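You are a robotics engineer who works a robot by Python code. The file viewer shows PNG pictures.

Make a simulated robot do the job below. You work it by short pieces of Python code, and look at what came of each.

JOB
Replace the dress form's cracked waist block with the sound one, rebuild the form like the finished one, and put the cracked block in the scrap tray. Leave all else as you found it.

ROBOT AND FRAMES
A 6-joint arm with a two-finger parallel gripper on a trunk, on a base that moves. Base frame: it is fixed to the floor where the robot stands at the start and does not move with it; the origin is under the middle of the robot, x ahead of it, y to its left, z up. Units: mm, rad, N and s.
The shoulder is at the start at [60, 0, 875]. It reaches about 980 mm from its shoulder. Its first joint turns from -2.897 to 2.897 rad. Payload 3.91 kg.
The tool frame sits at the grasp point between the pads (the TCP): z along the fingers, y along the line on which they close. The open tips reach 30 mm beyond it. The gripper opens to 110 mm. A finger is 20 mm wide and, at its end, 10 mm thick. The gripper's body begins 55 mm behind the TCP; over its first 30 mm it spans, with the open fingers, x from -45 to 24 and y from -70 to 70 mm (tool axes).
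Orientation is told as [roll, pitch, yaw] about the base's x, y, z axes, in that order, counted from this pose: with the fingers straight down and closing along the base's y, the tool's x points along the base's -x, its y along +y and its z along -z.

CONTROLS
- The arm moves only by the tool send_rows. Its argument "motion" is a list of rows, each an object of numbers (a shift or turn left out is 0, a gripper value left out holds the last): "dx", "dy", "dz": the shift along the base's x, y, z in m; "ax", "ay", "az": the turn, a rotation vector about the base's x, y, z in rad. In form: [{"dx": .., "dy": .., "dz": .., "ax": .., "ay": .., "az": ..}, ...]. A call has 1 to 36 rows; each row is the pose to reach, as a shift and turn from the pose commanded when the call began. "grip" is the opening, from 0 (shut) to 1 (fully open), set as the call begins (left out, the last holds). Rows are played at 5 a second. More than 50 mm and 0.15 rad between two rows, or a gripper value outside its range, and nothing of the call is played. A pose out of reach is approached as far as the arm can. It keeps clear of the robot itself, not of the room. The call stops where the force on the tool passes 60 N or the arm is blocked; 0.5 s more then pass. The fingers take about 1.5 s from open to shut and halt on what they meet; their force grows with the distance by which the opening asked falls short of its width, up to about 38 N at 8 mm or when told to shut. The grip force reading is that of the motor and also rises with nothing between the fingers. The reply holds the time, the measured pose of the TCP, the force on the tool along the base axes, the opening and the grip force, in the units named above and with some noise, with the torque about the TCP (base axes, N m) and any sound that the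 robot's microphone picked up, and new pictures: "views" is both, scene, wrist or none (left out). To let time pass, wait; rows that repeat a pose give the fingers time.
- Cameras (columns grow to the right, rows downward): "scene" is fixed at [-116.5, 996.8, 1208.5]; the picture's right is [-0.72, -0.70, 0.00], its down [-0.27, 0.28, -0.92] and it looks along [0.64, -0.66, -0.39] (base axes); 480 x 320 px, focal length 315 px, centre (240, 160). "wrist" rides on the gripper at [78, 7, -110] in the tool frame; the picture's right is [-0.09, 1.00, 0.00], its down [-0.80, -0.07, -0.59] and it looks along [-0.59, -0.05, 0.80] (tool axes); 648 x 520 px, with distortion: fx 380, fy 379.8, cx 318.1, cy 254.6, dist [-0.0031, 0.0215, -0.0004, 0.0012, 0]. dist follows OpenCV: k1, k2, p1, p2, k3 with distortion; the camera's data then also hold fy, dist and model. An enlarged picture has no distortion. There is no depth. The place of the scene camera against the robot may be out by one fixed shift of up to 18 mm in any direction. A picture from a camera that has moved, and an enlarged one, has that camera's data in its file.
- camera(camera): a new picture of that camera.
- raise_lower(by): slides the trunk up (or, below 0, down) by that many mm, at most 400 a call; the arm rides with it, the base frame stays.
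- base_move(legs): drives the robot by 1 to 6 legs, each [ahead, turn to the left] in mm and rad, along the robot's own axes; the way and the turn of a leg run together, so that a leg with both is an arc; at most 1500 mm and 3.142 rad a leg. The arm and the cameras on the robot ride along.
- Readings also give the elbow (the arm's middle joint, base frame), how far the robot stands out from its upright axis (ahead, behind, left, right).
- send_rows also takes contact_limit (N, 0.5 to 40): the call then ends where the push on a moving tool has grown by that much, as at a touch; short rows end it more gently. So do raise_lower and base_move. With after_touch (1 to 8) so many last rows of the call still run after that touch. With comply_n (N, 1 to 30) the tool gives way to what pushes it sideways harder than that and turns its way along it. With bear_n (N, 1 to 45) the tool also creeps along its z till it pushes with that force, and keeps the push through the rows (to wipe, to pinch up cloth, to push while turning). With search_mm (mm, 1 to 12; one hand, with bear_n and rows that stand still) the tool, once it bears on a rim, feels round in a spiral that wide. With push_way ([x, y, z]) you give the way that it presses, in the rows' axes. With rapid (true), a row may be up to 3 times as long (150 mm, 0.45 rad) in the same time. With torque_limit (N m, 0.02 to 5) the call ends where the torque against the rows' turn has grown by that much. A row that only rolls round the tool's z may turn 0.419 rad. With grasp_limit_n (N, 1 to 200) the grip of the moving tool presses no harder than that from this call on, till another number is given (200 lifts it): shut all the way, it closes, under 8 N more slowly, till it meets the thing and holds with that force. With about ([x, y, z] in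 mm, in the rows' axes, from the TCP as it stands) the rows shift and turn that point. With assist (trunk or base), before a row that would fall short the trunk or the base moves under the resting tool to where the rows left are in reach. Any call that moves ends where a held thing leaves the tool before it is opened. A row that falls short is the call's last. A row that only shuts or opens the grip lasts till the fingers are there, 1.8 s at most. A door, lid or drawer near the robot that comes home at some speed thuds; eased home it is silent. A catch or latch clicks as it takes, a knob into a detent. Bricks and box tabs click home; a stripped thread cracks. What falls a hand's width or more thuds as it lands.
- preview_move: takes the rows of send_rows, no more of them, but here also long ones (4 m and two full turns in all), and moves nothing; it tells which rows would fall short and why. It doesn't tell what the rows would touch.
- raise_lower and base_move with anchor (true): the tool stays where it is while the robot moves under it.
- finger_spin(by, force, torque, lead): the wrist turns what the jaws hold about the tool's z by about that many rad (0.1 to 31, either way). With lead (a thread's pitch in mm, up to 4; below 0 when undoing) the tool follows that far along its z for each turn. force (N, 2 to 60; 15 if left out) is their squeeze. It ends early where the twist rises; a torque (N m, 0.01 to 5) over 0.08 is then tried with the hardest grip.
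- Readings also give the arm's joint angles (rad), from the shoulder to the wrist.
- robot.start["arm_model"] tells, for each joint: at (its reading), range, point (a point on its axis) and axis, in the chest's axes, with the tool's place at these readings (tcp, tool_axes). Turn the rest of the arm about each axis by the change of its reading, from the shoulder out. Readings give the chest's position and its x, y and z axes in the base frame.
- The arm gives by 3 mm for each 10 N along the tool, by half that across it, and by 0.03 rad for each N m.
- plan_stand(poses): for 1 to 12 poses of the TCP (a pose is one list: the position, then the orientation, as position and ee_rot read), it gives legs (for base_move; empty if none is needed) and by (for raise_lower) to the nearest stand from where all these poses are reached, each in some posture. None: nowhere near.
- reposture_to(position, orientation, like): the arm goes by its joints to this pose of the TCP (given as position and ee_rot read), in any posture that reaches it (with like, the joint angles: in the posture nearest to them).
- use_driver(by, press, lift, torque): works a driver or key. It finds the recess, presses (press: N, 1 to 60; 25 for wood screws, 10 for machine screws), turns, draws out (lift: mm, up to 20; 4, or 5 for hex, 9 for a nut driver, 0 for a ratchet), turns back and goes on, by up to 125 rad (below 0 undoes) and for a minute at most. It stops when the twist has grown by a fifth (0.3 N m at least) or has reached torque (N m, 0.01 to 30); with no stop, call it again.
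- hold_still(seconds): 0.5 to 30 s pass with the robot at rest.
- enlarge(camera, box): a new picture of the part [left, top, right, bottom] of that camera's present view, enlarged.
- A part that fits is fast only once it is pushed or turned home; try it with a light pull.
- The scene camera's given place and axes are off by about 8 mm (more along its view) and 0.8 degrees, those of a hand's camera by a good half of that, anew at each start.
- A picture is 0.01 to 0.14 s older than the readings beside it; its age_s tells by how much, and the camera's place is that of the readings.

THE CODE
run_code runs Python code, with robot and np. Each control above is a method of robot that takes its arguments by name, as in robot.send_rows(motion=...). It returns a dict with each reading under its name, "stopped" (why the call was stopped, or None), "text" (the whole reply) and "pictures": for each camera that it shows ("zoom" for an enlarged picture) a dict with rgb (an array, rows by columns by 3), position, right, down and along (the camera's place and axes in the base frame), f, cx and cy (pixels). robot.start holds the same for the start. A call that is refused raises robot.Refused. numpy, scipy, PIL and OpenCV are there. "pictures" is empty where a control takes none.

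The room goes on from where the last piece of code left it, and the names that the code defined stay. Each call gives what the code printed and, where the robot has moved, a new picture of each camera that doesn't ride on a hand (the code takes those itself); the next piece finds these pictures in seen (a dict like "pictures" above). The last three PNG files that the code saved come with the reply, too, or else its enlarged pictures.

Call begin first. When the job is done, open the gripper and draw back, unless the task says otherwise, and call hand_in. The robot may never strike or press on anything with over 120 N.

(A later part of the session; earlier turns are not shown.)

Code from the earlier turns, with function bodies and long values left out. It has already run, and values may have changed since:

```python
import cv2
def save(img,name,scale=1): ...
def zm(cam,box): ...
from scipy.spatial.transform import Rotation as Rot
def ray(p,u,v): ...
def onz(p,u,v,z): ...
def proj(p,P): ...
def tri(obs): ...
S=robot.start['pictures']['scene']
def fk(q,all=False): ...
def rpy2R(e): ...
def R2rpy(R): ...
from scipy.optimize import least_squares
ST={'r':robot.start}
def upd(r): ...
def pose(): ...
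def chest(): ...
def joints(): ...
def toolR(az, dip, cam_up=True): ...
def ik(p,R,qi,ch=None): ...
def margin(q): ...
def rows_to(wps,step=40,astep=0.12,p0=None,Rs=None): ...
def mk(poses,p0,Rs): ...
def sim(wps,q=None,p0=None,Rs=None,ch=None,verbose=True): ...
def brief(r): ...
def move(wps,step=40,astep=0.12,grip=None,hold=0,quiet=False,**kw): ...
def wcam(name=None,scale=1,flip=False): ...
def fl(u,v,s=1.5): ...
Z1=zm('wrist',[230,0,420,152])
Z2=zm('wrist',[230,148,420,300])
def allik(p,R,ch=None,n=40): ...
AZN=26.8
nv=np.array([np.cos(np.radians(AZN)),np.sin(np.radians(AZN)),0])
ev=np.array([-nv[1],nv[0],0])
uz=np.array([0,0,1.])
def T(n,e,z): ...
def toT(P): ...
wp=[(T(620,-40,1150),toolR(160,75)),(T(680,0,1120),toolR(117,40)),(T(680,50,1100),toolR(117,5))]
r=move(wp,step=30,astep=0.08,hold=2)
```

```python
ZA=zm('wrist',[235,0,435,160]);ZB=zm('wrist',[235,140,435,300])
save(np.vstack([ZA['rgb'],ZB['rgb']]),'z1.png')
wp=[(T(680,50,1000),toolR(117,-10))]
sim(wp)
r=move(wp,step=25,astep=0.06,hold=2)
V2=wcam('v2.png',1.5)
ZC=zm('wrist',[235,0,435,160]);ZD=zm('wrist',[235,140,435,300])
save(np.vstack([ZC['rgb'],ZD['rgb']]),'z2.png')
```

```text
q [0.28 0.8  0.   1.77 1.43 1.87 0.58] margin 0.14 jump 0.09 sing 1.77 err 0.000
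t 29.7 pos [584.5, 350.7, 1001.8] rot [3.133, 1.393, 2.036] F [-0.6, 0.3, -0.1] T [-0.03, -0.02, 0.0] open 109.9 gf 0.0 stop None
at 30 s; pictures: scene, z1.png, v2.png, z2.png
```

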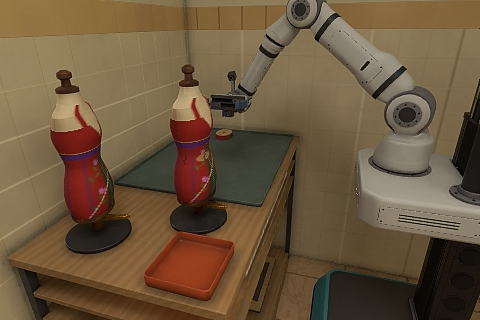

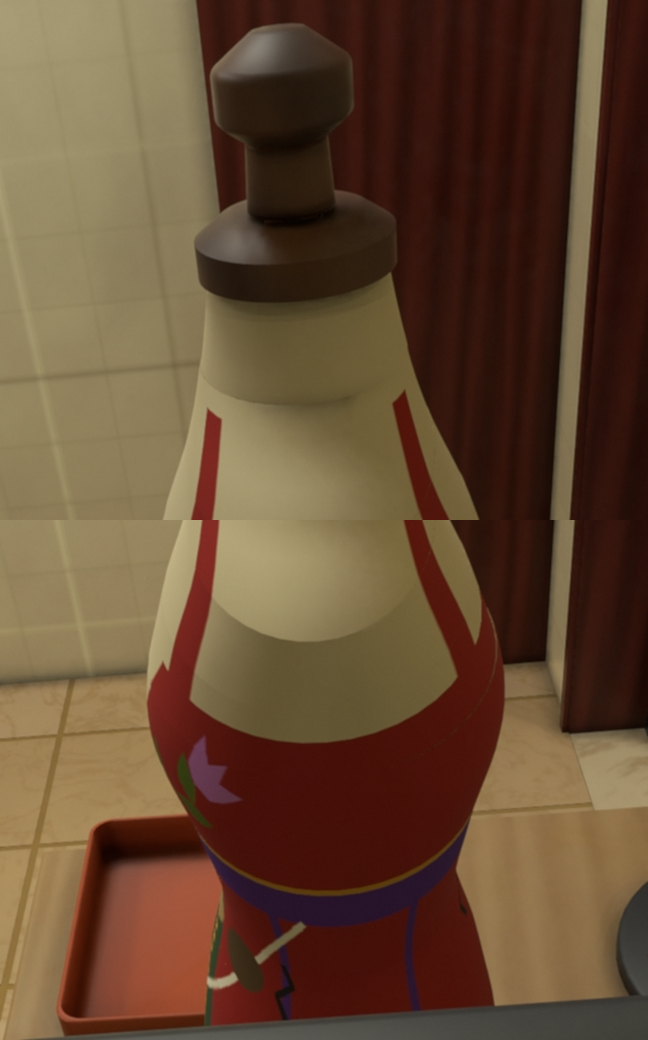

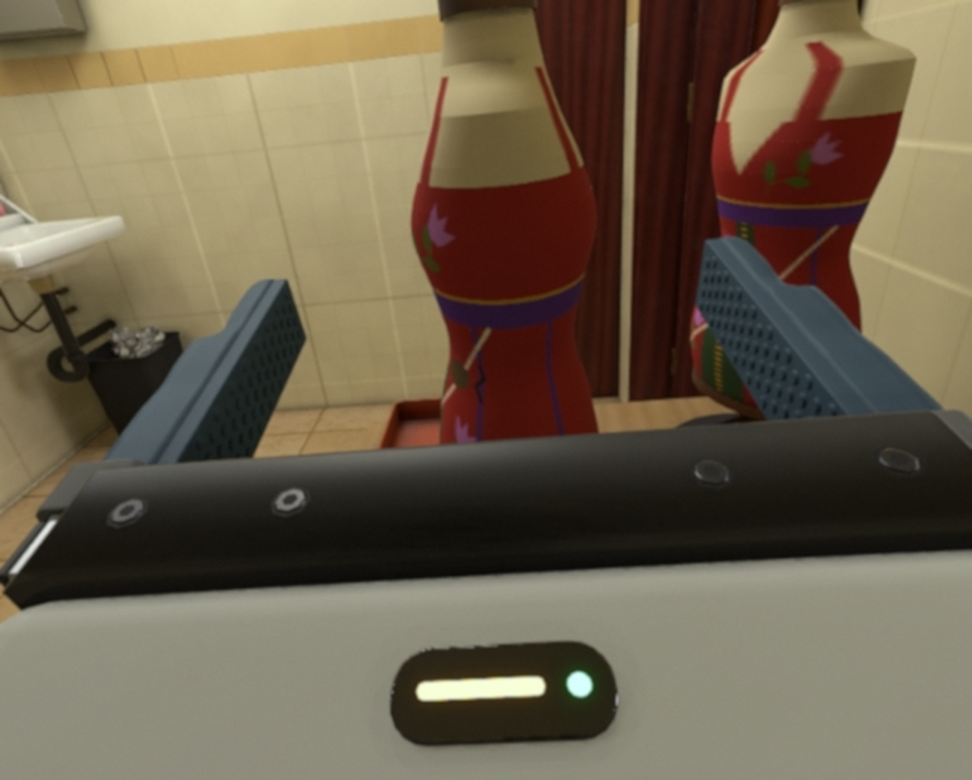

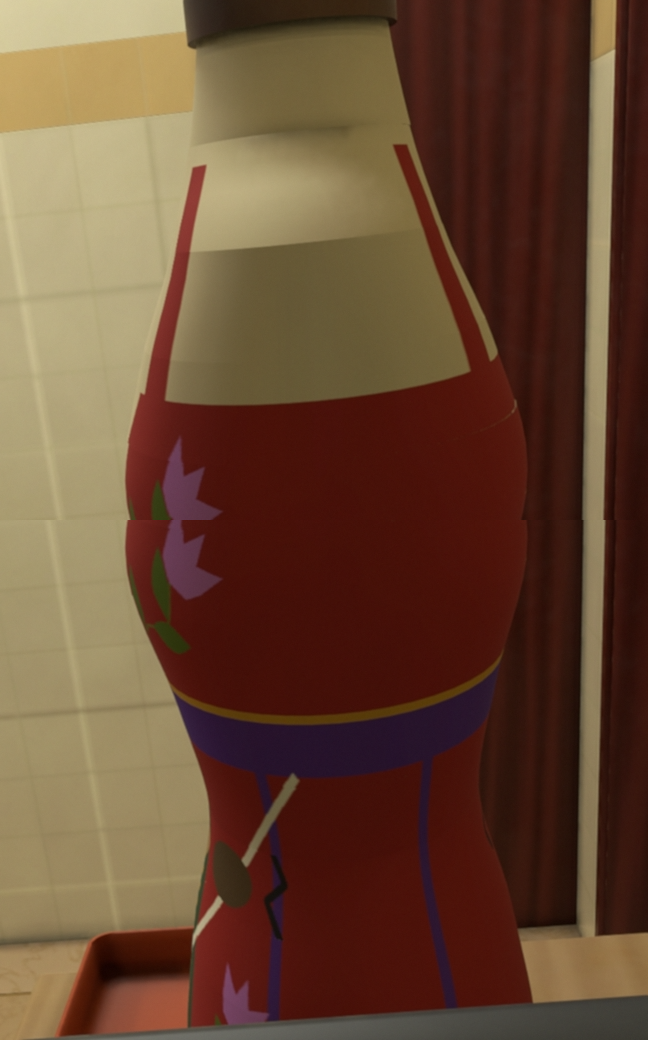

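```python
def onpl(p,u,v,nrm,c):
    o,d=ray(p,u,v);return o+d*(c-o@nrm)/(d@nrm)
def st(A,B,x,y,flip=False):
    if flip:x,y=647-x,1039-y
    return (A,x,y) if y<520 else (B,x,y-520)
P,_=tri([st(Z1,Z2,307,45,True),st(ZA,ZB,296,250)]);print('flange centre',toT(P),_)
P,_=tri([st(ZA,ZB,283,30),(S,162+208/8,62+22/8)]);print('knob top',toT(P),_)
n0,e0=686,256
print('front view: e,z at n0')
for a,b in [((230,38),(384,28)),((231,64),(384,52)),((213,135),(413,121)),((83,213),(551,179)),((104,313),(547,275)),((147,486),(526,462)),((178,630),(513,600)),((128,870),(605,850))]:
    A=toT(onpl(*st(Z1,Z2,*a,True),nv,n0));B=toT(onpl(*st(Z1,Z2,*b,True),nv,n0))
    print('z %.1f %.1f  mid e %.1f width %.1f'%(A[2],B[2],(A[1]+B[1])/2,A[1]-B[1]))
print('side view 1')
for a,b in [((212,72),(351,60)),((213,105),(354,95)),((246,150),(329,143)),((248,208),(334,203)),((195,245),(396,228)),((197,275),(397,257)),((199,372),(411,362))]:
    A=toT(onpl(*st(ZA,ZB,*a),ev,e0));B=toT(onpl(*st(ZA,ZB,*b),ev,e0))
    print('z %.1f %.1f  mid n %.1f depth %.1f'%(A[2],B[2],(A[0]+B[0])/2,B[0]-A[0]))
print('side view 2')
for a,b in [((188,46),(397,23)),((192,147),(411,125)),((171,255),(447,228)),((146,358),(494,330)),((129,440),(516,402)),((125,480),(527,460)),((139,600),(522,585)),((172,686),(502,655)),((194,750),(488,722)),((209,820),(481,790)),((206,850),(487,830)),((193,930),(510,905))]:
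    A=toT(onpl(*st(ZC,ZD,*a),ev,e0));B=toT(onpl(*st(ZC,ZD,*b),ev,e0))
    print('z %.1f %.1f  mid n %.1f depth %.1f'%(A[2],B[2],(A[0]+B[0])/2,B[0]-A[0]))
for nm,o in [('strapL top',[st(ZA,ZB,207,408),st(ZC,ZD,193,168)]),('strapR top',[st(ZA,ZB,405,390),st(ZC,ZD,407,144)]),('strapL bot',[st(ZA,ZB,190,698),st(ZC,ZD,165,401)]),('strapR bot',[st(ZA,ZB,458,677),st(ZC,ZD,471,371)]),('crack top',[st(ZA,ZB,281,965),st(ZC,ZD,274,856),st(Z1,Z2,505,614,True)]),('crack bot',[st(ZC,ZD,280,938),st(Z1,Z2,528,677,True)]),('cord top',[st(ZA,ZB,303,925),st(ZC,ZD,296,775)])]:
    P,e=tri(o);print(nm,toT(P).round(1),np.round(e,1))
```

```text
flange centre [ 688.1472263   252.51725695 1091.84312821] [3.2918475731481807, 3.291847573148236]
knob top [ 686.13412324  259.36022007 1133.74855051] [4.9005987332503835, 4.900598733250005]
front view: e,z at n0
z 1092.3 1092.1  mid e 251.3 width 46.2
z 1084.5 1085.0  mid e 251.7 width 46.0
z 1063.7 1063.7  mid e 251.5 width 60.3
z 1043.0 1043.1  mid e 251.4 width 141.7
z 1012.3 1013.9  mid e 251.0 width 134.9
z 958.2 956.4  mid e 251.6 width 116.3
z 917.7 918.6  mid e 251.6 width 103.6
z 842.9 835.9  mid e 250.2 width 149.0
side view 1
z 1132.2 1131.9  mid n 687.6 depth 30.2
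z 1125.9 1125.2  mid n 687.5 depth 31.0
z 1116.4 1116.3  mid n 687.7 depth 18.7
z 1104.4 1103.7  mid n 687.6 depth 19.9
z 1097.4 1097.1  mid n 688.1 depth 47.3
z 1090.6 1090.6  mid n 688.0 depth 47.8
z 1067.3 1065.2  mid n 688.3 depth 53.3
side view 2
z 1094.4 1094.6  mid n 686.5 depth 47.3
z 1074.4 1074.4  mid n 687.1 depth 51.1
z 1052.0 1052.2  mid n 687.1 depth 66.6
z 1029.2 1028.5  mid n 688.1 depth 86.7
z 1009.8 1011.0  mid n 687.3 depth 99.1
z 999.9 996.5  mid n 687.5 depth 104.4
z 986.0 981.8  mid n 687.8 depth 101.3
z 961.8 963.4  mid n 688.2 depth 90.1
z 942.9 944.7  mid n 688.2 depth 82.3
z 921.3 924.7  mid n 688.1 depth 78.2
z 911.9 912.1  mid n 687.9 depth 81.7
z 885.8 887.3  mid n 687.8 depth 95.1
strapL top [ 664.1  229.  1069. ] [0.7 0.7]
strapR top [ 710.3  228.5 1069.6] [0.8 0.8]
strapL bot [ 655.3  203.1 1025. ] [0.9 0.9]
strapR bot [ 720.1  202.3 1025.7] [0.8 0.8]
crack top [669.2 207.3 926.5] [1.9 3.9 5.1]
crack bot [667.8 201.3 906.5] [4.1 4.1]
cord top [678.2 192.2 957.5] [0.8 0.8]
at 30 s; pictures: none, as the robot has not moved
```

```python
CAMP=np.array([78,7,-110.])
def viewpose(target,az,dip,roll,dist,off=20):
    R=toolR(az,dip)@Rot.from_euler('z',roll,degrees=True).as_matrix()
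    d=np.array([-np.sin(np.radians(off)),0,np.cos(np.radians(off))])
    return np.array(target)-R@(CAMP+d*dist),R
FC=T(688,253,0)
def clear_form(p,R):
    pts=[p+R@np.array(v) for v in [(0,70,30),(0,-70,30),(0,0,30),(-45,70,-55),(-45,-70,-55),(100,0,-100)]]
    return min(np.hypot(*(x-FC)[:2]) for x in pts),min(x[2] for x in pts)
CAL=[]
def snap(zbox=(150,0,510,289)):
    r=robot.hold_still(seconds=0.5);upd(r)
    f=robot.camera(camera='wrist');z=robot.enlarge(camera='wrist',box=list(zbox))
    return dict(full=f['pictures']['wrist'],zoom=z['pictures']['zoom'],r=r,f=f)
views=[(T(688,253,950),100,-5,0,330),(T(688,253,950),85,0,25,330),(T(688,253,950),70,0,50,330),(T(688,253,940),70,0,0,330),(T(688,253,940),70,20,-30,340),(T(688,253,950),85,25,0,350),(T(688,253,960),100,15,-35,330),(T(688,253,960),117,10,30,330),(T(688,253,950),130,0,0,330)]
q=joints();p,R=pose()
for v in views:
    pp,RR=viewpose(*v);print(toT(pp).round(),np.round(clear_form(pp,RR)),end=' ')
    q,*_=sim([(pp,RR)],q,p,R);p,R=pp,RR
s=snap();print(s['f'].keys());print(s['r']['position'],s['full']['position'],s['zoom']['position'])
```

```text
[623.  61. 967.] [173. 918.] q [0.31 0.68 0.   2.15 1.58 1.66 0.31] margin 0.21 jump 0.13 sing 1.66 err 0.000
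[590.  79. 985.] [170. 914.] q [0.28 0.49 0.   2.43 1.84 1.51 0.64] margin 0.14 jump 0.07 sing 1.51 err 0.000
[557. 100. 978.] [172. 895.] q [0.15 0.45 0.   2.67 2.23 1.56 0.89] margin -0.10 jump 0.09 sing 1.52 err 0.000
[537. 121. 975.] [170. 930.] q [ 0.08  0.46  0.    2.73  2.31  1.6  -0.03] margin -0.16 jump 0.12 sing 1.56 err 0.000
[ 535.  144. 1040.] [151. 989.] q [-0.06 -0.06  0.    2.65  2.19  0.84 -0.05] margin -0.16 jump 0.13 sing 0.84 err 0.000
[ 587.  103. 1080.] [ 154. 1063.] q [0.16 0.03 0.   2.33 1.51 0.99 0.89] margin -0.03 jump 0.22 sing 0.84 err 0.000
[ 609.   81. 1035.] [151. 975.] q [0.26 0.33 0.   2.19 1.44 1.34 0.02] margin 0.24 jump 0.15 sing 1.05 err 0.000
[ 700.   62. 1028.] [162. 965.] q [0.25 0.66 0.   1.7  1.27 1.62 1.28] margin 0.38 jump 0.13 sing 1.36 err 0.000
[727.  57. 985.] [170. 940.] q [0.22 0.92 0.   1.42 1.24 1.89 0.75] margin 0.11 jump 0.10 sing 1.67 err 0.000
dict_keys(['stopped', 'text', 'taken', 'pictures'])
[584.8, 350.7, 1001.7] [ 645.5  245.5 1058.1] [ 645.5  245.5 1058.1]
at 30 s; pictures: scene, 049_zoom.png
```

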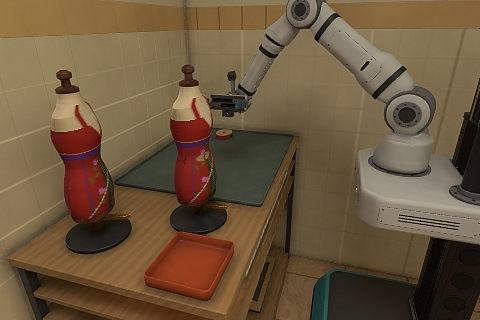

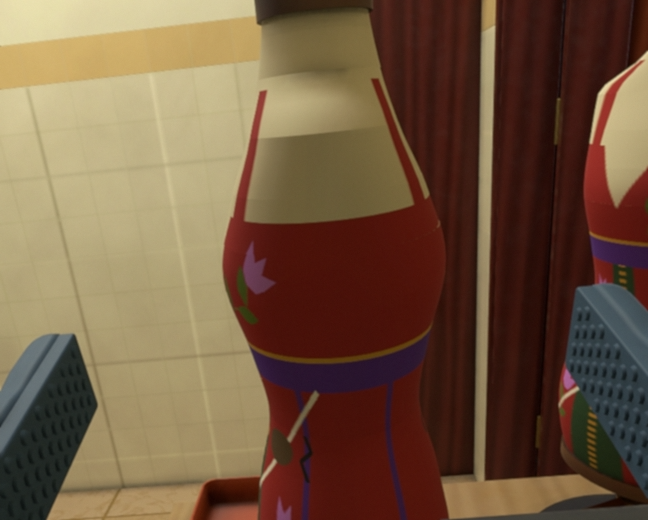

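```python
CAL.append(s)
views=[(T(688,253,950),100,-5,0,330),(T(688,253,950),87,0,30,320),(T(688,253,960),100,5,60,320),(T(688,253,980),95,25,35,330),(T(688,253,980),100,25,0,330),(T(688,253,960),100,15,-35,330),(T(688,253,960),110,5,-55,330),(T(688,253,960),117,10,30,330),(T(688,253,950),130,0,0,330),(T(688,253,1000),117,35,0,340)]
for v in views:
    pp,RR=viewpose(*v);c=clear_form(pp,RR)
    q,mm,jump,sing,err=sim([(pp,RR)],verbose=False)
    if mm<0.08 or c[0]<125 or err>1e-3: print('skip',v,mm,c);continue
    r=move([(pp,RR)],step=30,astep=0.1,hold=2,quiet=True)
    if r['stopped']:break
    CAL.append(snap())
print(len(CAL))
ims=[cv2.resize(c['zoom']['rgb'],(432,347)) for c in CAL]
while len(ims)%4: ims.append(np.zeros_like(ims[0]))
save(np.vstack([np.hstack(ims[i:i+4]) for i in range(0,len(ims),4)]),'cal.png')
```

```text
11
at 55 s; pictures: scene, cal.png
```

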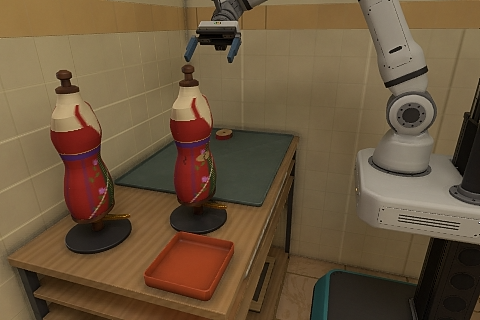

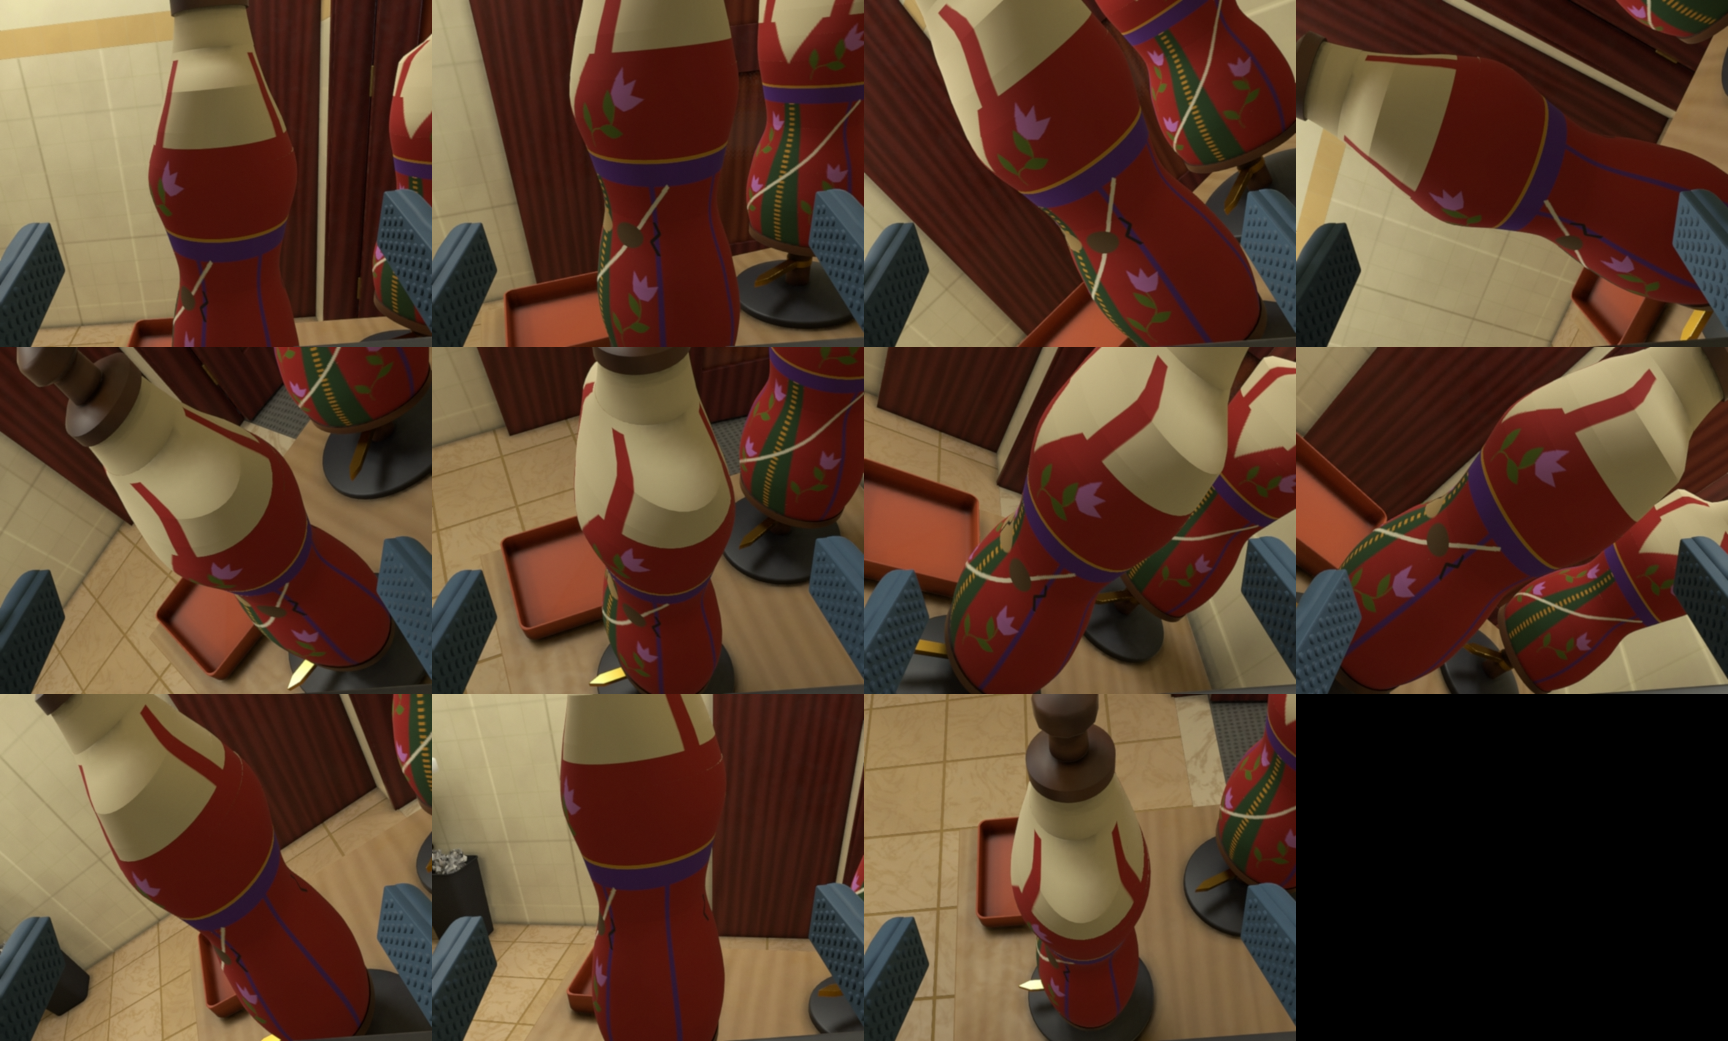

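```python
def camR(p): return np.stack([p['right'],p['down'],p['along']],1).astype(float)
def corr(p,x):
    # x: rotvec (rad) and shift (mm) in the camera's own frame
    R=camR(p);U,_,Vt=np.linalg.svd(R);R=U@Vt
    q=dict(p);q['position']=np.array(p['position'])+R@x[3:6]
    Rn=R@Rot.from_rotvec(x[:3]).as_matrix()
    q['right'],q['down'],q['along']=Rn.T
    return q
sift=cv2.SIFT_create(contrastThreshold=0.012)
feats=[]
for c in CAL:
    im=c['zoom']['rgb'].astype(np.uint8)
    f=im.astype(float)
    g=np.clip(255*((f[...,1]*0.6+f[...,2]*0.3+f[...,0]*0.1)/255)**0.6,0,255).astype(np.uint8)
    mask=np.ones(g.shape,np.uint8)*255;mask[325:,:105]=0;mask[275:,560:]=0;mask[505:]=0
    kp,de=sift.detectAndCompute(g,mask);feats.append((np.array([k.pt for k in kp]),de,np.array([k.size for k in kp])))
print([len(f[0]) for f in feats])
bf=cv2.BFMatcher()
M=[]
for i in range(len(CAL)):
    for j in range(i+1,len(CAL)):
        for m,n in bf.knnMatch(feats[i][1],feats[j][1],k=2):
            if m.distance<0.72*n.distance and feats[i][2][m.queryIdx]<20:
                a=feats[i][0][m.queryIdx];b=feats[j][0][m.trainIdx]
                P,e=tri([(CAL[i]['zoom'],*a),(CAL[j]['zoom'],*b)])
                d=(P-CAL[i]['zoom']['position'])@CAL[i]['zoom']['along']
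                if d>150 and e[0]/d<0.025: M.append((i,m.queryIdx,j,m.trainIdx))
print(len(M))
par={}
def find(a):
    while par.setdefault(a,a)!=a:a=par[a]
    return a
def key(i,k): return (i,)+tuple(np.round(feats[i][0][k],1))
for i,a,j,b in M: par[find(key(i,a))]=find(key(j,b))
tr={}
for k in list(par): tr.setdefault(find(k),[]).append(k)
tracks=[t for t in tr.values() if len({o[0] for o in t})==len(t)]
print(len(tracks),np.bincount([len(t) for t in tracks]))
def resid(x,tracks,per=False):
    cams=[corr(c['zoom'],x) for c in CAL];out=[]
    for t in tracks:
        P,_=tri([(cams[i],u,v) for i,u,v in t])
        out.append(np.concatenate([proj(cams[i],P)-[u,v] for i,u,v in t]))
    return out if per else np.concatenate(out)
x=np.zeros(6);tk=tracks
for it in range(3):
    s=least_squares(lambda x:np.r_[resid(x,tk),x[:3]/0.02,x[3:]/10],x,loss='soft_l1',f_scale=1.0,x_scale=[.01]*3+[5]*3);x=s.x
    rs=resid(x,tracks,True);tk=[t for t,r_ in zip(tracks,rs) if np.abs(r_).max()<[6,3,3][it]]
    print(np.degrees(x[:3]).round(2),x[3:].round(2),len(tk),np.std(resid(x,tk)),np.std(resid(x*0,tk)))
print(np.sqrt(np.diag(np.linalg.inv(s.jac.T@s.jac)))*np.r_[[57.3]*3,[1]*3])
XC=x.copy()
```

```text
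[437, 629, 659, 367, 873, 791, 584, 678, 554, 448, 1039]
2364
518 [  0   0 335 105  39  23   7   1   2   3   2   1]
[-0.06 -0.29  0.35] [-4.09  4.64 -2.4 ] 463 1.0234058136005435 3.340457248637972
[-0.06 -0.31  0.37] [-3.98  4.48 -1.88] 431 0.7696600587912824 3.175893105861986
[-0.05 -0.3   0.36] [-4.    4.12 -0.6 ] 431 0.7685168905088318 3.175893105861986
[0.01482252 0.01786705 0.02421157 0.11681292 0.31237687 0.90732834]
at 55 s; pictures: none, as the robot has not moved
```

```python
def zc(box): return corr(zm('wrist',box),XC)
def draw(p,polys,col=(0,255,0),img=None):
    im=np.ascontiguousarray(p['rgb'].astype(np.uint8)).copy() if img is None else img
    for P in polys:
        uv=np.atleast_2d(proj(p,P))
        if len(uv)==1: cv2.circle(im,tuple(np.round(uv[0]*8).astype(int).tolist()),16,col,1,cv2.LINE_AA,3)
        else: cv2.polylines(im,[np.round(uv*8).astype(np.int32)],False,col,1,cv2.LINE_AA,3)
    return im
upd(robot.hold_still(seconds=0.5))
p,R=pose();o=ST['r']['opening']/2
ims=[]
for box,sg in [([90,170,250,298],-1),([440,140,600,268],1)]:
    z0=zm('wrist',box);z=corr(z0,XC)
    poly=[p+R@np.array(v) for v in [(10,sg*o,-30),(10,sg*o,30),(-10,sg*o,30),(-10,sg*o,-30)]]
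    poly2=[p+R@np.array(v) for v in [(10,sg*o,30),(10,sg*(o+10),30),(10,sg*(o+10),0)]]
    im=draw(z,[poly,poly2]);im=draw(z0,[poly],(255,0,0),im);ims.append(im)
save(np.hstack(ims),'f.png')
```

```text
at 56 s; pictures: scene, f.png
```

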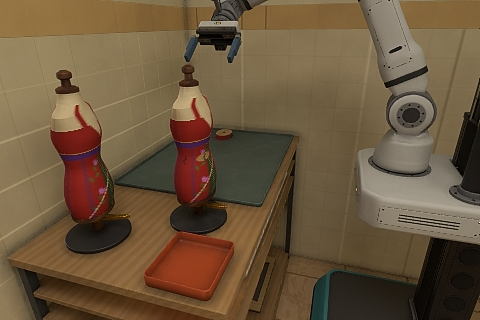

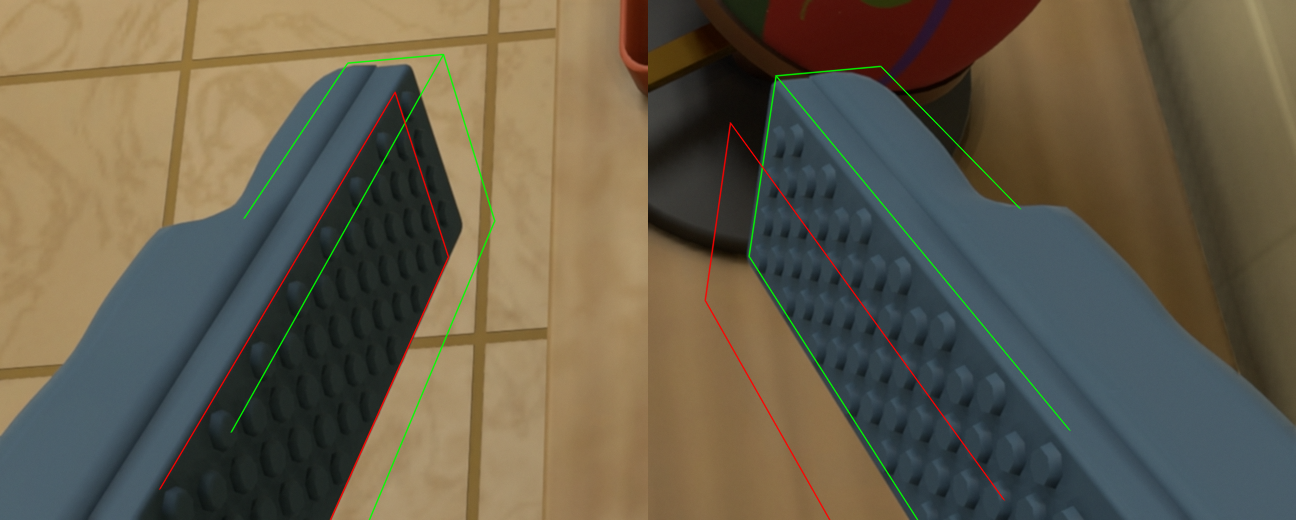

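```python
def grip(g,n=3,**kw):
    r=upd(robot.send_rows(motion=[{}]*n,grip=float(g),**kw));return r
FT=[]
FT.append((zm('wrist',[90,170,250,298]),zm('wrist',[440,140,600,268]),ST['r']))
move([(T(688,60,1200),toolR(117,35))],quiet=True)
r=grip(0.15,8);brief(r)
z0=zm('wrist',[250,155,410,283]);FT.append((z0,z0,r))
p,R=pose();o=r['opening']/2
im=draw(corr(z0,XC),[[p+R@np.array(v) for v in [(10,sg*o,-30),(10,sg*o,30),(-10,sg*o,30),(-10,sg*o,-30)]] for sg in (-1,1)])
save(im,'f.png',2)
r=grip(1,8);brief(r)
```

```text
t 59.5 pos [589.4, 362.4, 1198.9] rot [-0.012, 0.957, -1.104] F [0.5, -0.2, 0.0] T [0.01, 0.0, 0.0] open 16.7 gf 0.2 stop None
t 62.5 pos [589.0, 363.2, 1198.1] rot [-0.012, 0.957, -1.106] F [0.5, 0.2, 0.0] T [0.0, 0.02, 0.0] open 110.3 gf 0.0 stop None
at 63 s; pictures: scene, f.png
```

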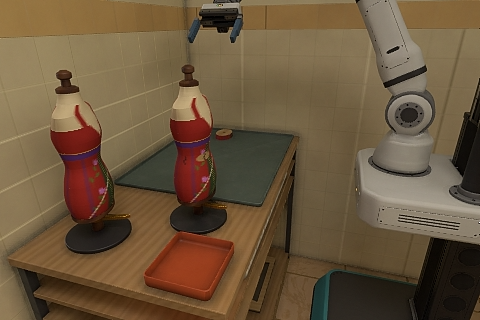

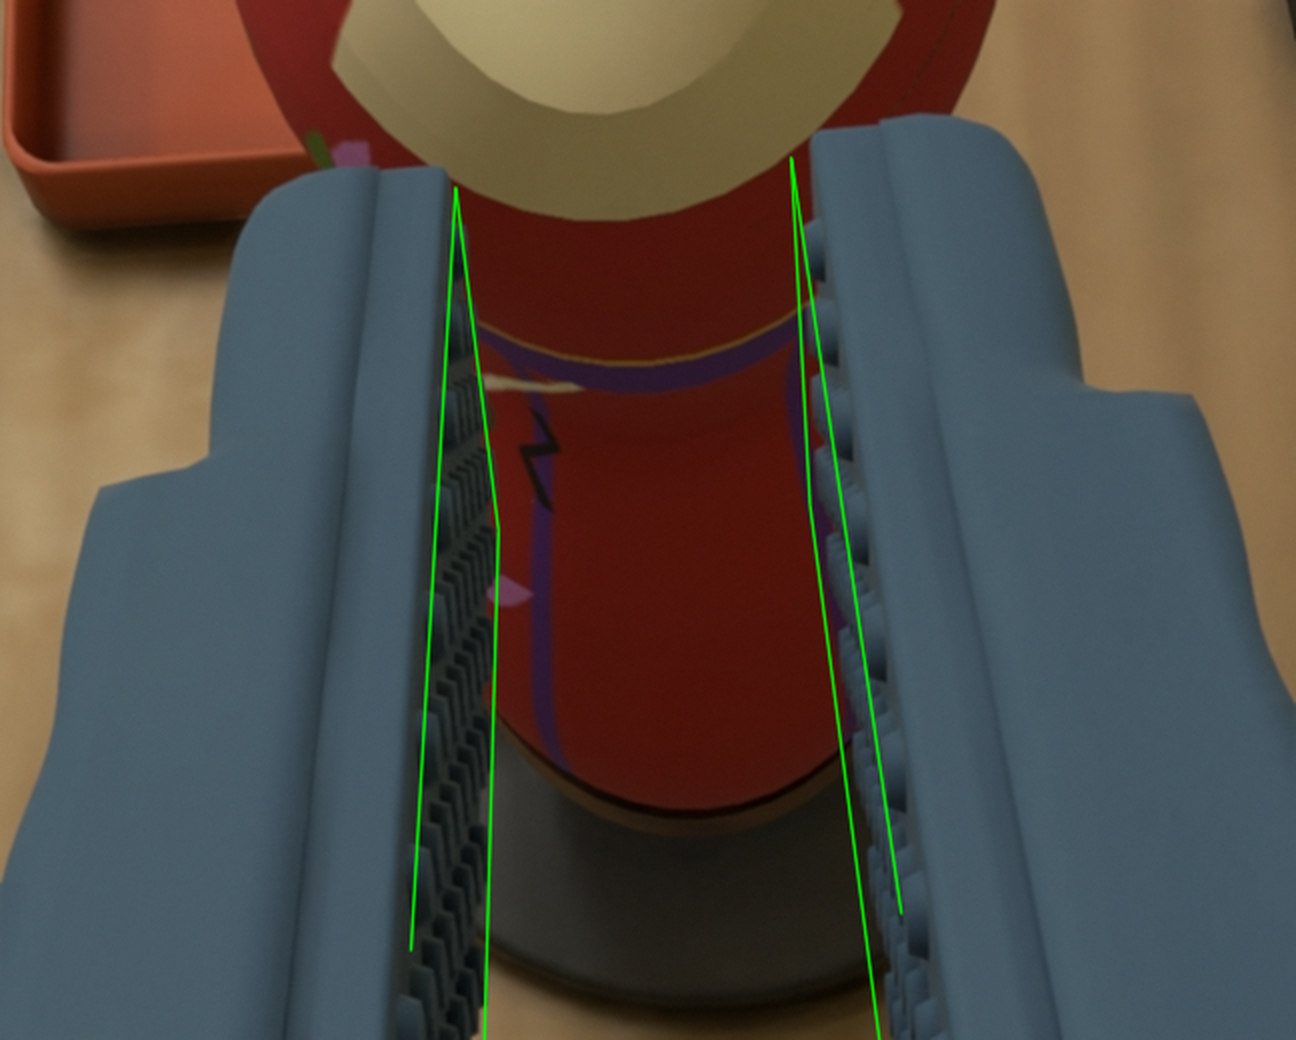

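```python
for c in CAL:
    p=np.array(c['r']['position']);R=rpy2R(c['r']['ee_rot'])
    print((R.T@(c['zoom']['position']-p)).round(2),Rot.from_matrix(R.T@camR(c['zoom'])).as_rotvec(degrees=True).round(2))
for k in range(5):
    r=upd(robot.hold_still(seconds=0.5));f=robot.camera(camera='wrist')['pictures']['wrist']
    print(r['position'],r['ee_rot'],r['joint angles'],f['position'],f['along'],r.get('mean force'))
print(r.keys())
```

```text
[  76.85    5.84 -109.51] [-27.52 -30.22  91.53]
[  76.07    5.95 -109.39] [-27.46 -30.14  91.44]
[  76.52    5.75 -111.46] [-27.52 -30.14  91.46]
[  76.1     6.63 -111.44] [-27.57 -30.2   91.5 ]
[  76.46    6.98 -111.89] [-27.47 -30.1   91.46]
[  77.96    6.99 -110.59] [-27.55 -30.18  91.47]
[  77.56    6.55 -110.02] [-27.77 -30.17  91.42]
[  78.69    4.85 -109.96] [-27.75 -30.29  91.53]
[  75.9     5.61 -111.1 ] [-27.52 -30.18  91.71]
[  77.19    5.55 -109.55] [-27.61 -30.03  91.57]
[  77.22    4.4  -110.7 ] [-27.7  -30.01  91.53]
[589.0, 363.2, 1198.1] [-0.012, 0.957, -1.106] [0.195, 0.361, 0.0, 1.44, 0.927, 1.606, 1.272] [ 616.4  327.6 1325. ] [-0.1972  0.2534 -0.947 ] [0.09, -0.18, 0.09]
[589.0, 363.2, 1198.1] [-0.012, 0.957, -1.106] [0.195, 0.361, 0.0, 1.44, 0.927, 1.606, 1.272] [ 616.4  327.6 1325. ] [-0.1972  0.2534 -0.947 ] [0.13, 0.18, 0.18]
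[589.0, 363.2, 1198.1] [-0.012, 0.957, -1.106] [0.195, 0.361, 0.0, 1.44, 0.927, 1.606, 1.272] [ 616.4  327.6 1325. ] [-0.1972  0.2534 -0.947 ] [0.08, -0.04, 0.21]
[589.0, 363.2, 1198.1] [-0.012, 0.957, -1.106] [0.195, 0.361, 0.0, 1.44, 0.927, 1.606, 1.272] [ 616.4  327.6 1325. ] [-0.1972  0.2534 -0.947 ] [0.11, -0.05, 0.12]
[589.0, 363.2, 1198.1] [-0.012, 0.957, -1.106] [0.195, 0.361, 0.0, 1.44, 0.927, 1.606, 1.272] [ 616.4  327.6 1325. ] [-0.1972  0.2534 -0.947 ] [-0.24, -0.19, -0.15]
dict_keys(['stopped', 'text', 'time_s', 'position', 'ee_rot', 'force', 'mean force', 'wrist_torque', 'opening', 'grip_force', 'joint angles', 'elbow', 'trunk travel left (down, up)', 'robot x, y, heading', 'stands out', 'chest position', 'chest axes', 'pictures'])
at 65 s; pictures: scene
```

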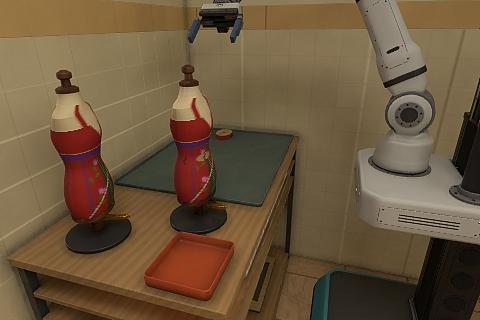

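```python
CT=np.mean([rpy2R(c['r']['ee_rot']).T@(c['zoom']['position']-np.array(c['r']['position'])) for c in CAL],0)
CR=Rot.from_matrix([rpy2R(c['r']['ee_rot']).T@camR(c['zoom']) for c in CAL]).mean().as_matrix()
print(CT,CR.T.round(4))
def alt(c,w):
    q=dict(c['zoom']);R=rpy2R(c['r']['ee_rot'])
    q['position']=(1-w)*q['position']+w*(np.array(c['r']['position'])+R@CT)
    Rm=Rot.from_matrix([camR(q),R@CR]).mean([1-w+1e-9,w+1e-9]).as_matrix()
    q['right'],q['down'],q['along']=Rm.T
    return q
for w in (0,0.25,0.5,1):
    base=[alt(c,w) for c in CAL]
    def rs2(x):
        cams=[corr(b,x) for b in base];out=[]
        for t in tk:
            P,_=tri([(cams[i],u,v) for i,u,v in t])
            out.append(np.concatenate([proj(cams[i],P)-[u,v] for i,u,v in t]))
        return np.concatenate(out)
    s=least_squares(rs2,XC,loss='soft_l1',f_scale=0.7,x_scale=[.01]*3+[5]*3)
    print(w,np.degrees(s.x[:3]).round(2),s.x[3:].round(2),np.median(np.abs(s.fun)).round(3),s.cost.round())
```

```text
[  76.95608305    5.91713271 -110.50994379] [[-8.830e-02  9.961e-01  2.000e-04]
 [-8.011e-01 -7.090e-02 -5.943e-01]
 [-5.920e-01 -5.260e-02  8.042e-01]]
0 [-0.05 -0.3   0.36] [-4.01  4.19 -0.77] 0.375 415.0
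0.25 [-0.08 -0.33  0.36] [-3.68  3.72 -0.06] 0.314 336.0
0.5 [-0.1  -0.37  0.37] [-3.35  3.32  0.41] 0.3 315.0
1 [-0.15 -0.42  0.37] [-2.81  2.93  0.01] 0.406 465.0
at 65 s; pictures: none, as the robot has not moved
```

```python
L=[]
for k in range(12):
    r=upd(robot.send_rows(motion=[{}],views='wrist'));f=r['pictures']['wrist']
    pf,Rf=fk(joints());c,C=chest()
    Rc=camR(f)@CR.T
    L.append(np.r_[r['position'],f['position']-Rc@CT,c+C@pf,np.array(r['ee_rot'])*1000,R2rpy(Rc)*1000])
L=np.array(L);np.set_printoptions(linewidth=200,suppress=True)
print(L.round(1));print(L.mean(0).round(2));print(L.std(0).round(2));print(r['time_s'])
```

```text
[[  589.    363.2  1198.1   589.3   365.3  1198.4   587.3   363.8  1198.8   -12.    957.  -1106.    -11.9   956.1 -1104.5]
 [  589.    363.2  1198.1   589.3   365.3  1198.4   587.3   363.8  1198.8   -12.    957.  -1106.    -11.9   956.1 -1104.5]
 [  589.    363.2  1198.1   589.3   365.3  1198.4   587.3   363.8  1198.8   -12.    957.  -1106.    -11.9   956.1 -1104.5]
 [  589.    363.2  1198.1   589.3   365.3  1198.4   587.3   363.8  1198.8   -12.    957.  -1106.    -12.    956.1 -1104.5]
 [  589.    363.2  1198.1   589.3   365.3  1198.4   587.3   363.8  1198.8   -12.    957.  -1106.    -11.9   956.1 -1104.5]
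 [  589.    363.2  1198.1   589.3   365.3  1198.4   587.3   363.8  1198.8   -12.    957.  -1106.    -11.9   956.1 -1104.5]
 [  589.    363.2  1198.1   589.3   365.3  1198.4   587.3   363.8  1198.8   -12.    957.  -1106.    -12.    956.1 -1104.5]
 [  589.    363.2  1198.1   589.3   365.3  1198.4   587.3   363.8  1198.8   -12.    957.  -1106.    -11.9   956.1 -1104.5]
 [  589.    363.2  1198.1   589.3   365.3  1198.4   587.3   363.8  1198.8   -12.    957.  -1106.    -12.    956.1 -1104.5]
 [  589.    363.2  1198.1   589.3   365.3  1198.4   587.3   363.8  1198.8   -12.    957.  -1106.    -11.9   956.1 -1104.5]
 [  589.    363.2  1198.1   589.3   365.3  1198.4   587.3   363.8  1198.8   -12.    957.  -1106.    -12.    956.1 -1104.5]
 [  589.    363.2  1198.1   589.3   365.3  1198.4   587.3   363.8  1198.8   -12.    957.  -1106.    -11.9   956.1 -1104.5]]
[  589.     363.2   1198.1    589.33   365.28  1198.45   587.33   363.8   1198.76   -12.     957.   -1106.     -11.96   956.08 -1104.5 ]
[0.   0.   0.   0.   0.   0.   0.   0.   0.   0.   0.   0.   0.04 0.   0.03]
68.6
at 69 s; pictures: scene
```

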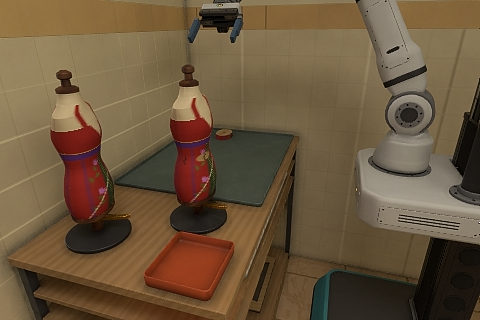

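```python
CMD={'p':L[0,:3]*0.5+L[0,3:6]*0.5,'R':rpy2R(ST['r']['ee_rot']),'n':2}
LOG=[]
def pose(): return CMD['p'].copy(),CMD['R'].copy()
def meas(r):
    p=np.array(r['position'],float);R=rpy2R(r['ee_rot'])
    f=r['pictures'].get('wrist') if r.get('pictures') else None
    if f is not None:
        Rc=Rot.from_matrix(camR(f)@CR.T).as_matrix();pc=f['position']-Rc@CT
        p=(p+pc)/2;R=Rot.from_matrix([R,Rc]).mean().as_matrix()
    return p,R
def resync(r):
    CMD['p'],CMD['R']=meas(r);CMD['n']=1
def send(P,learn=True,**kw):
    p0,Rs=pose()
    kw.setdefault('views','wrist')
    r=upd(robot.send_rows(motion=mk(P,p0,Rs),**kw))
    moved=np.linalg.norm(P[-1][0]-p0)>0.5
    pm,Rm=meas(r)
    if r['stopped'] or np.linalg.norm(pm-P[-1][0])>6:
        resync(r);print('RESYNC',r['stopped'],(pm-P[-1][0]).round(1))
    else:
        CMD['p'],CMD['R']=np.array(P[-1][0],float),P[-1][1]
        dp=pm-CMD['p'];dr=Rot.from_matrix(CMD['R'].T@Rm).as_rotvec()
        LOG.append(np.r_[toT(CMD['p']),toT(dp),dr*1000])
        if learn and moved and np.linalg.norm(r['force'])<3 and CMD['n']<16:
            CMD['n']+=1;k=1/CMD['n']
            CMD['p']=CMD['p']+k*dp;CMD['R']=CMD['R']@Rot.from_rotvec(k*dr).as_matrix()
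    return r
def brief(r):
    F=r.get('mean force',r['force']);pm,Rm=meas(r)
    print('t',r.get('time_s'),'cmd',toT(CMD['p']).round(1),'meas',toT(pm).round(1),'F',toT(F).round(1),'T',toT(r['wrist_torque']).round(2),'open',r['opening'],'gf',r['grip_force'],'stop',r['stopped'],*( [l for l in r['text'].split('\n') if 'sound' in l or 'heard' in l]))
def move(wps,step=40,astep=0.12,grip=None,hold=2,quiet=False,**kw):
    P=rows_to(wps,step,astep,*pose())
    P+= [P[-1]]*hold
    r=None
    while P:
        ch,P=P[:36],P[36:]
        a=dict(kw)
        if grip is not None:a['grip']=float(grip)
        r=send(ch,learn=(not P and hold>=2),**a)
        if r['stopped']: break
    if not quiet or r['stopped']: brief(r)
    return r
def grip(mm,n=4,**kw):
    r=send([pose()]*n,grip=float(np.clip(mm/110,0,1)),**kw);return r
SB=T(849,-420,738)
wp=[(T(690,-50,1150),toolR(117,60)),(T(680,-150,1050),toolR(160,88)),(T(700,-230,980),toolR(250,75)),viewpose(SB,-60,35,0,280)]
print(toT(wp[-1][0]));sim(wp)
```

```text
[ 849.55657018 -304.55528654  840.37530495]
q [ 0.19  1.12  0.    1.08 -1.16  1.04 -1.13] margin 0.41 jump 0.11 sing 1.04 err 0.000
at 69 s; pictures: none, as the robot has not moved
```

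```python
for w_ in wp: r=move([w_],step=30,astep=0.1)
s=snap();CAL2=[s]
save(s['full']['rgb'],'w.png',1.3);save(s['zoom']['rgb'],'z.png',1.5)
```

```text
t 70.1 cmd [ 688.9  -49.3 1149.9] meas [ 686.6  -48.  1149.6] F [ 0.  -0.1 -0.1] T [-0.03  0.01  0.  ] open 110.3 gf 0.1 stop None
t 72.4 cmd [ 678.9 -150.1 1050. ] meas [ 675.7 -150.2 1050.1] F [ 0.  -0.5 -0.6] T [-0.03  0.01 -0.02] open 110.3 gf 0.2 stop None
t 76.2 cmd [ 699.7 -230.   979.9] meas [ 698.6 -229.9  979.6] F [ 0.1 -0.2  0.2] T [ 0.02  0.01 -0.01] open 110.3 gf 0.0 stop None
t 79.3 cmd [ 849.4 -304.7  840.5] meas [ 848.4 -305.3  841. ] F [ 0.6 -0.4  0.1] T [ 0.01 -0.02  0.01] open 110.3 gf 0.0 stop None
at 80 s; pictures: scene, w.png, z.png
```

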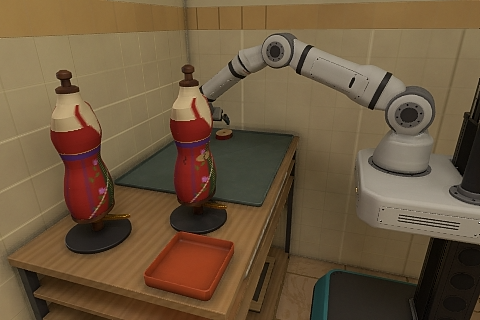

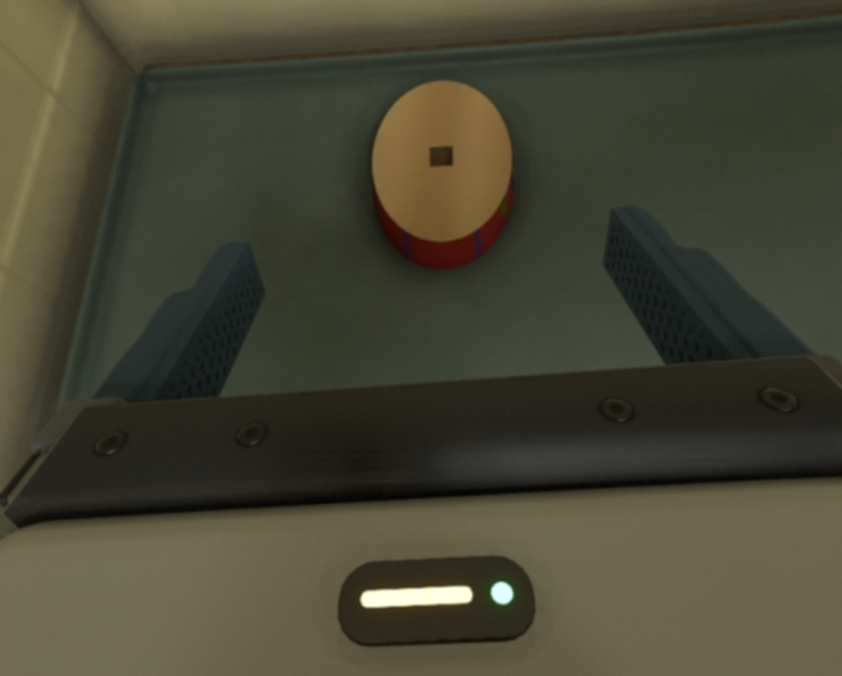

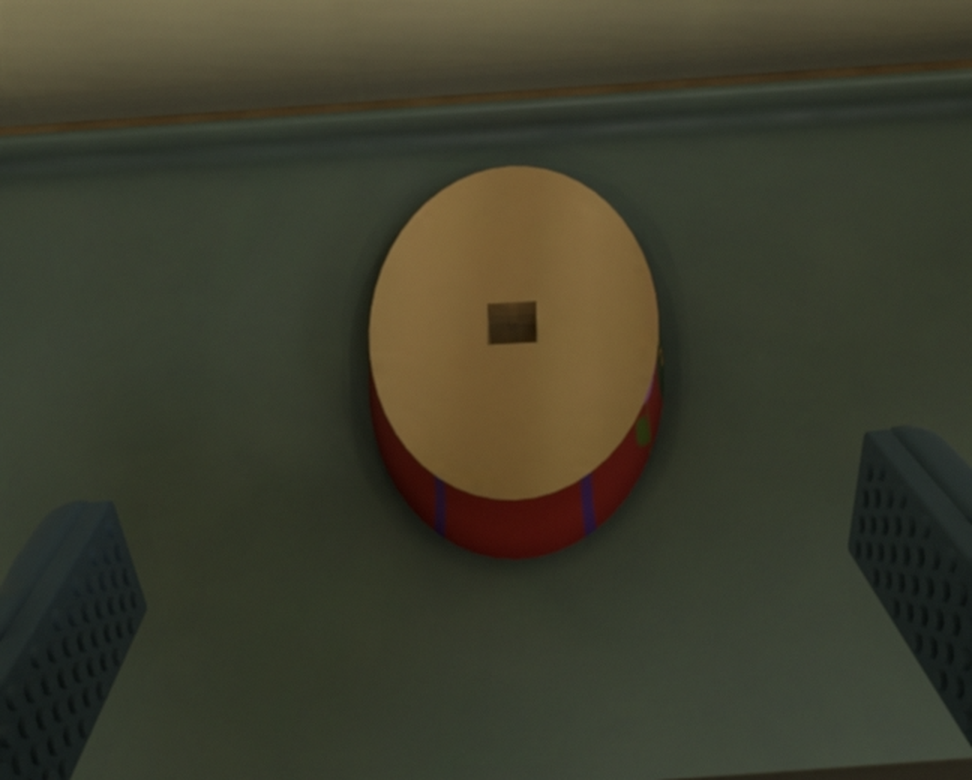

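```python
def snap(zbox=(150,0,510,289)):
    z=robot.enlarge(camera='wrist',box=list(zbox))
    return dict(zoom=z['pictures']['zoom'],r=ST['r'],cmd=pose())
CAL2=[snap()]
views=[(SB,-60,20,0,300),(SB,-60,48,0,270),(SB,-85,30,0,290),(SB,-35,30,0,290),(SB,-35,45,25,300),(SB,-45,25,-30,300),(SB,-70,35,35,290)]
for v in views:
    pp,RR=viewpose(*v);c=clear_form(pp,RR)
    q,mm,jump,sing,err=sim([(pp,RR)],verbose=False)
    if mm<0.1 or c[1]<765 or err>1e-3 or sing<0.25: print('skip',v[1:],mm,c,err,sing);continue
    r=move([(pp,RR)],step=30,astep=0.1,hold=3)
    if r['stopped']:break
    CAL2.append(snap())
ims=[cv2.resize(c['zoom']['rgb'],(432,347)) for c in CAL2]
while len(ims)%4: ims.append(np.zeros_like(ims[0]))
save(np.vstack([np.hstack(ims[i:i+4]) for i in range(0,len(ims),4)]),'cal.png')
```

```text
t 81.0 cmd [ 847.4 -266.7  820. ] meas [ 846.8 -266.5  820.8] F [ 0.1  0.  -0.1] T [0.04 0.   0.02] open 110.3 gf 0.0 stop None
t 82.7 cmd [ 851.  -334.3  854.3] meas [ 849.8 -335.   853.8] F [-0.4  0.2  0.2] T [ 0.02 -0.03 -0.03] open 110.3 gf 0.1 stop None
skip (-85, 30, 0, 290) 0.16131893294507368 (np.float64(496.24389749812514), np.float64(822.6029070093174)) 0.18896935835551978 1.1215864586958932
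t 84.6 cmd [ 793.5 -302.1  837.7] meas [ 791.8 -303.2  838.5] F [ 0.1 -0.1  0.1] T [ 0.02 -0.01 -0.04] open 110.3 gf 0.0 stop None
t 86.5 cmd [ 796.4 -330.5  877.4] meas [ 795.9 -329.9  877.2] F [-0.2  0.1  0.2] T [-0.03 -0.01  0.01] open 110.3 gf 0.0 stop None
t 89.2 cmd [ 820.2 -273.7  826.9] meas [ 821.2 -276.3  828. ] F [ 0.3  0.2 -0.2] T [ 0.01  0.04 -0.01] open 110.3 gf 0.0 stop None
t 92.9 cmd [ 856.9 -299.3  848.7] meas [ 856.1 -299.7  848.9] F [-0.1 -0.  -0.1] T [-0.03 -0.01  0.02] open 110.3 gf 0.0 stop None
at 93 s; pictures: scene, cal.png
```

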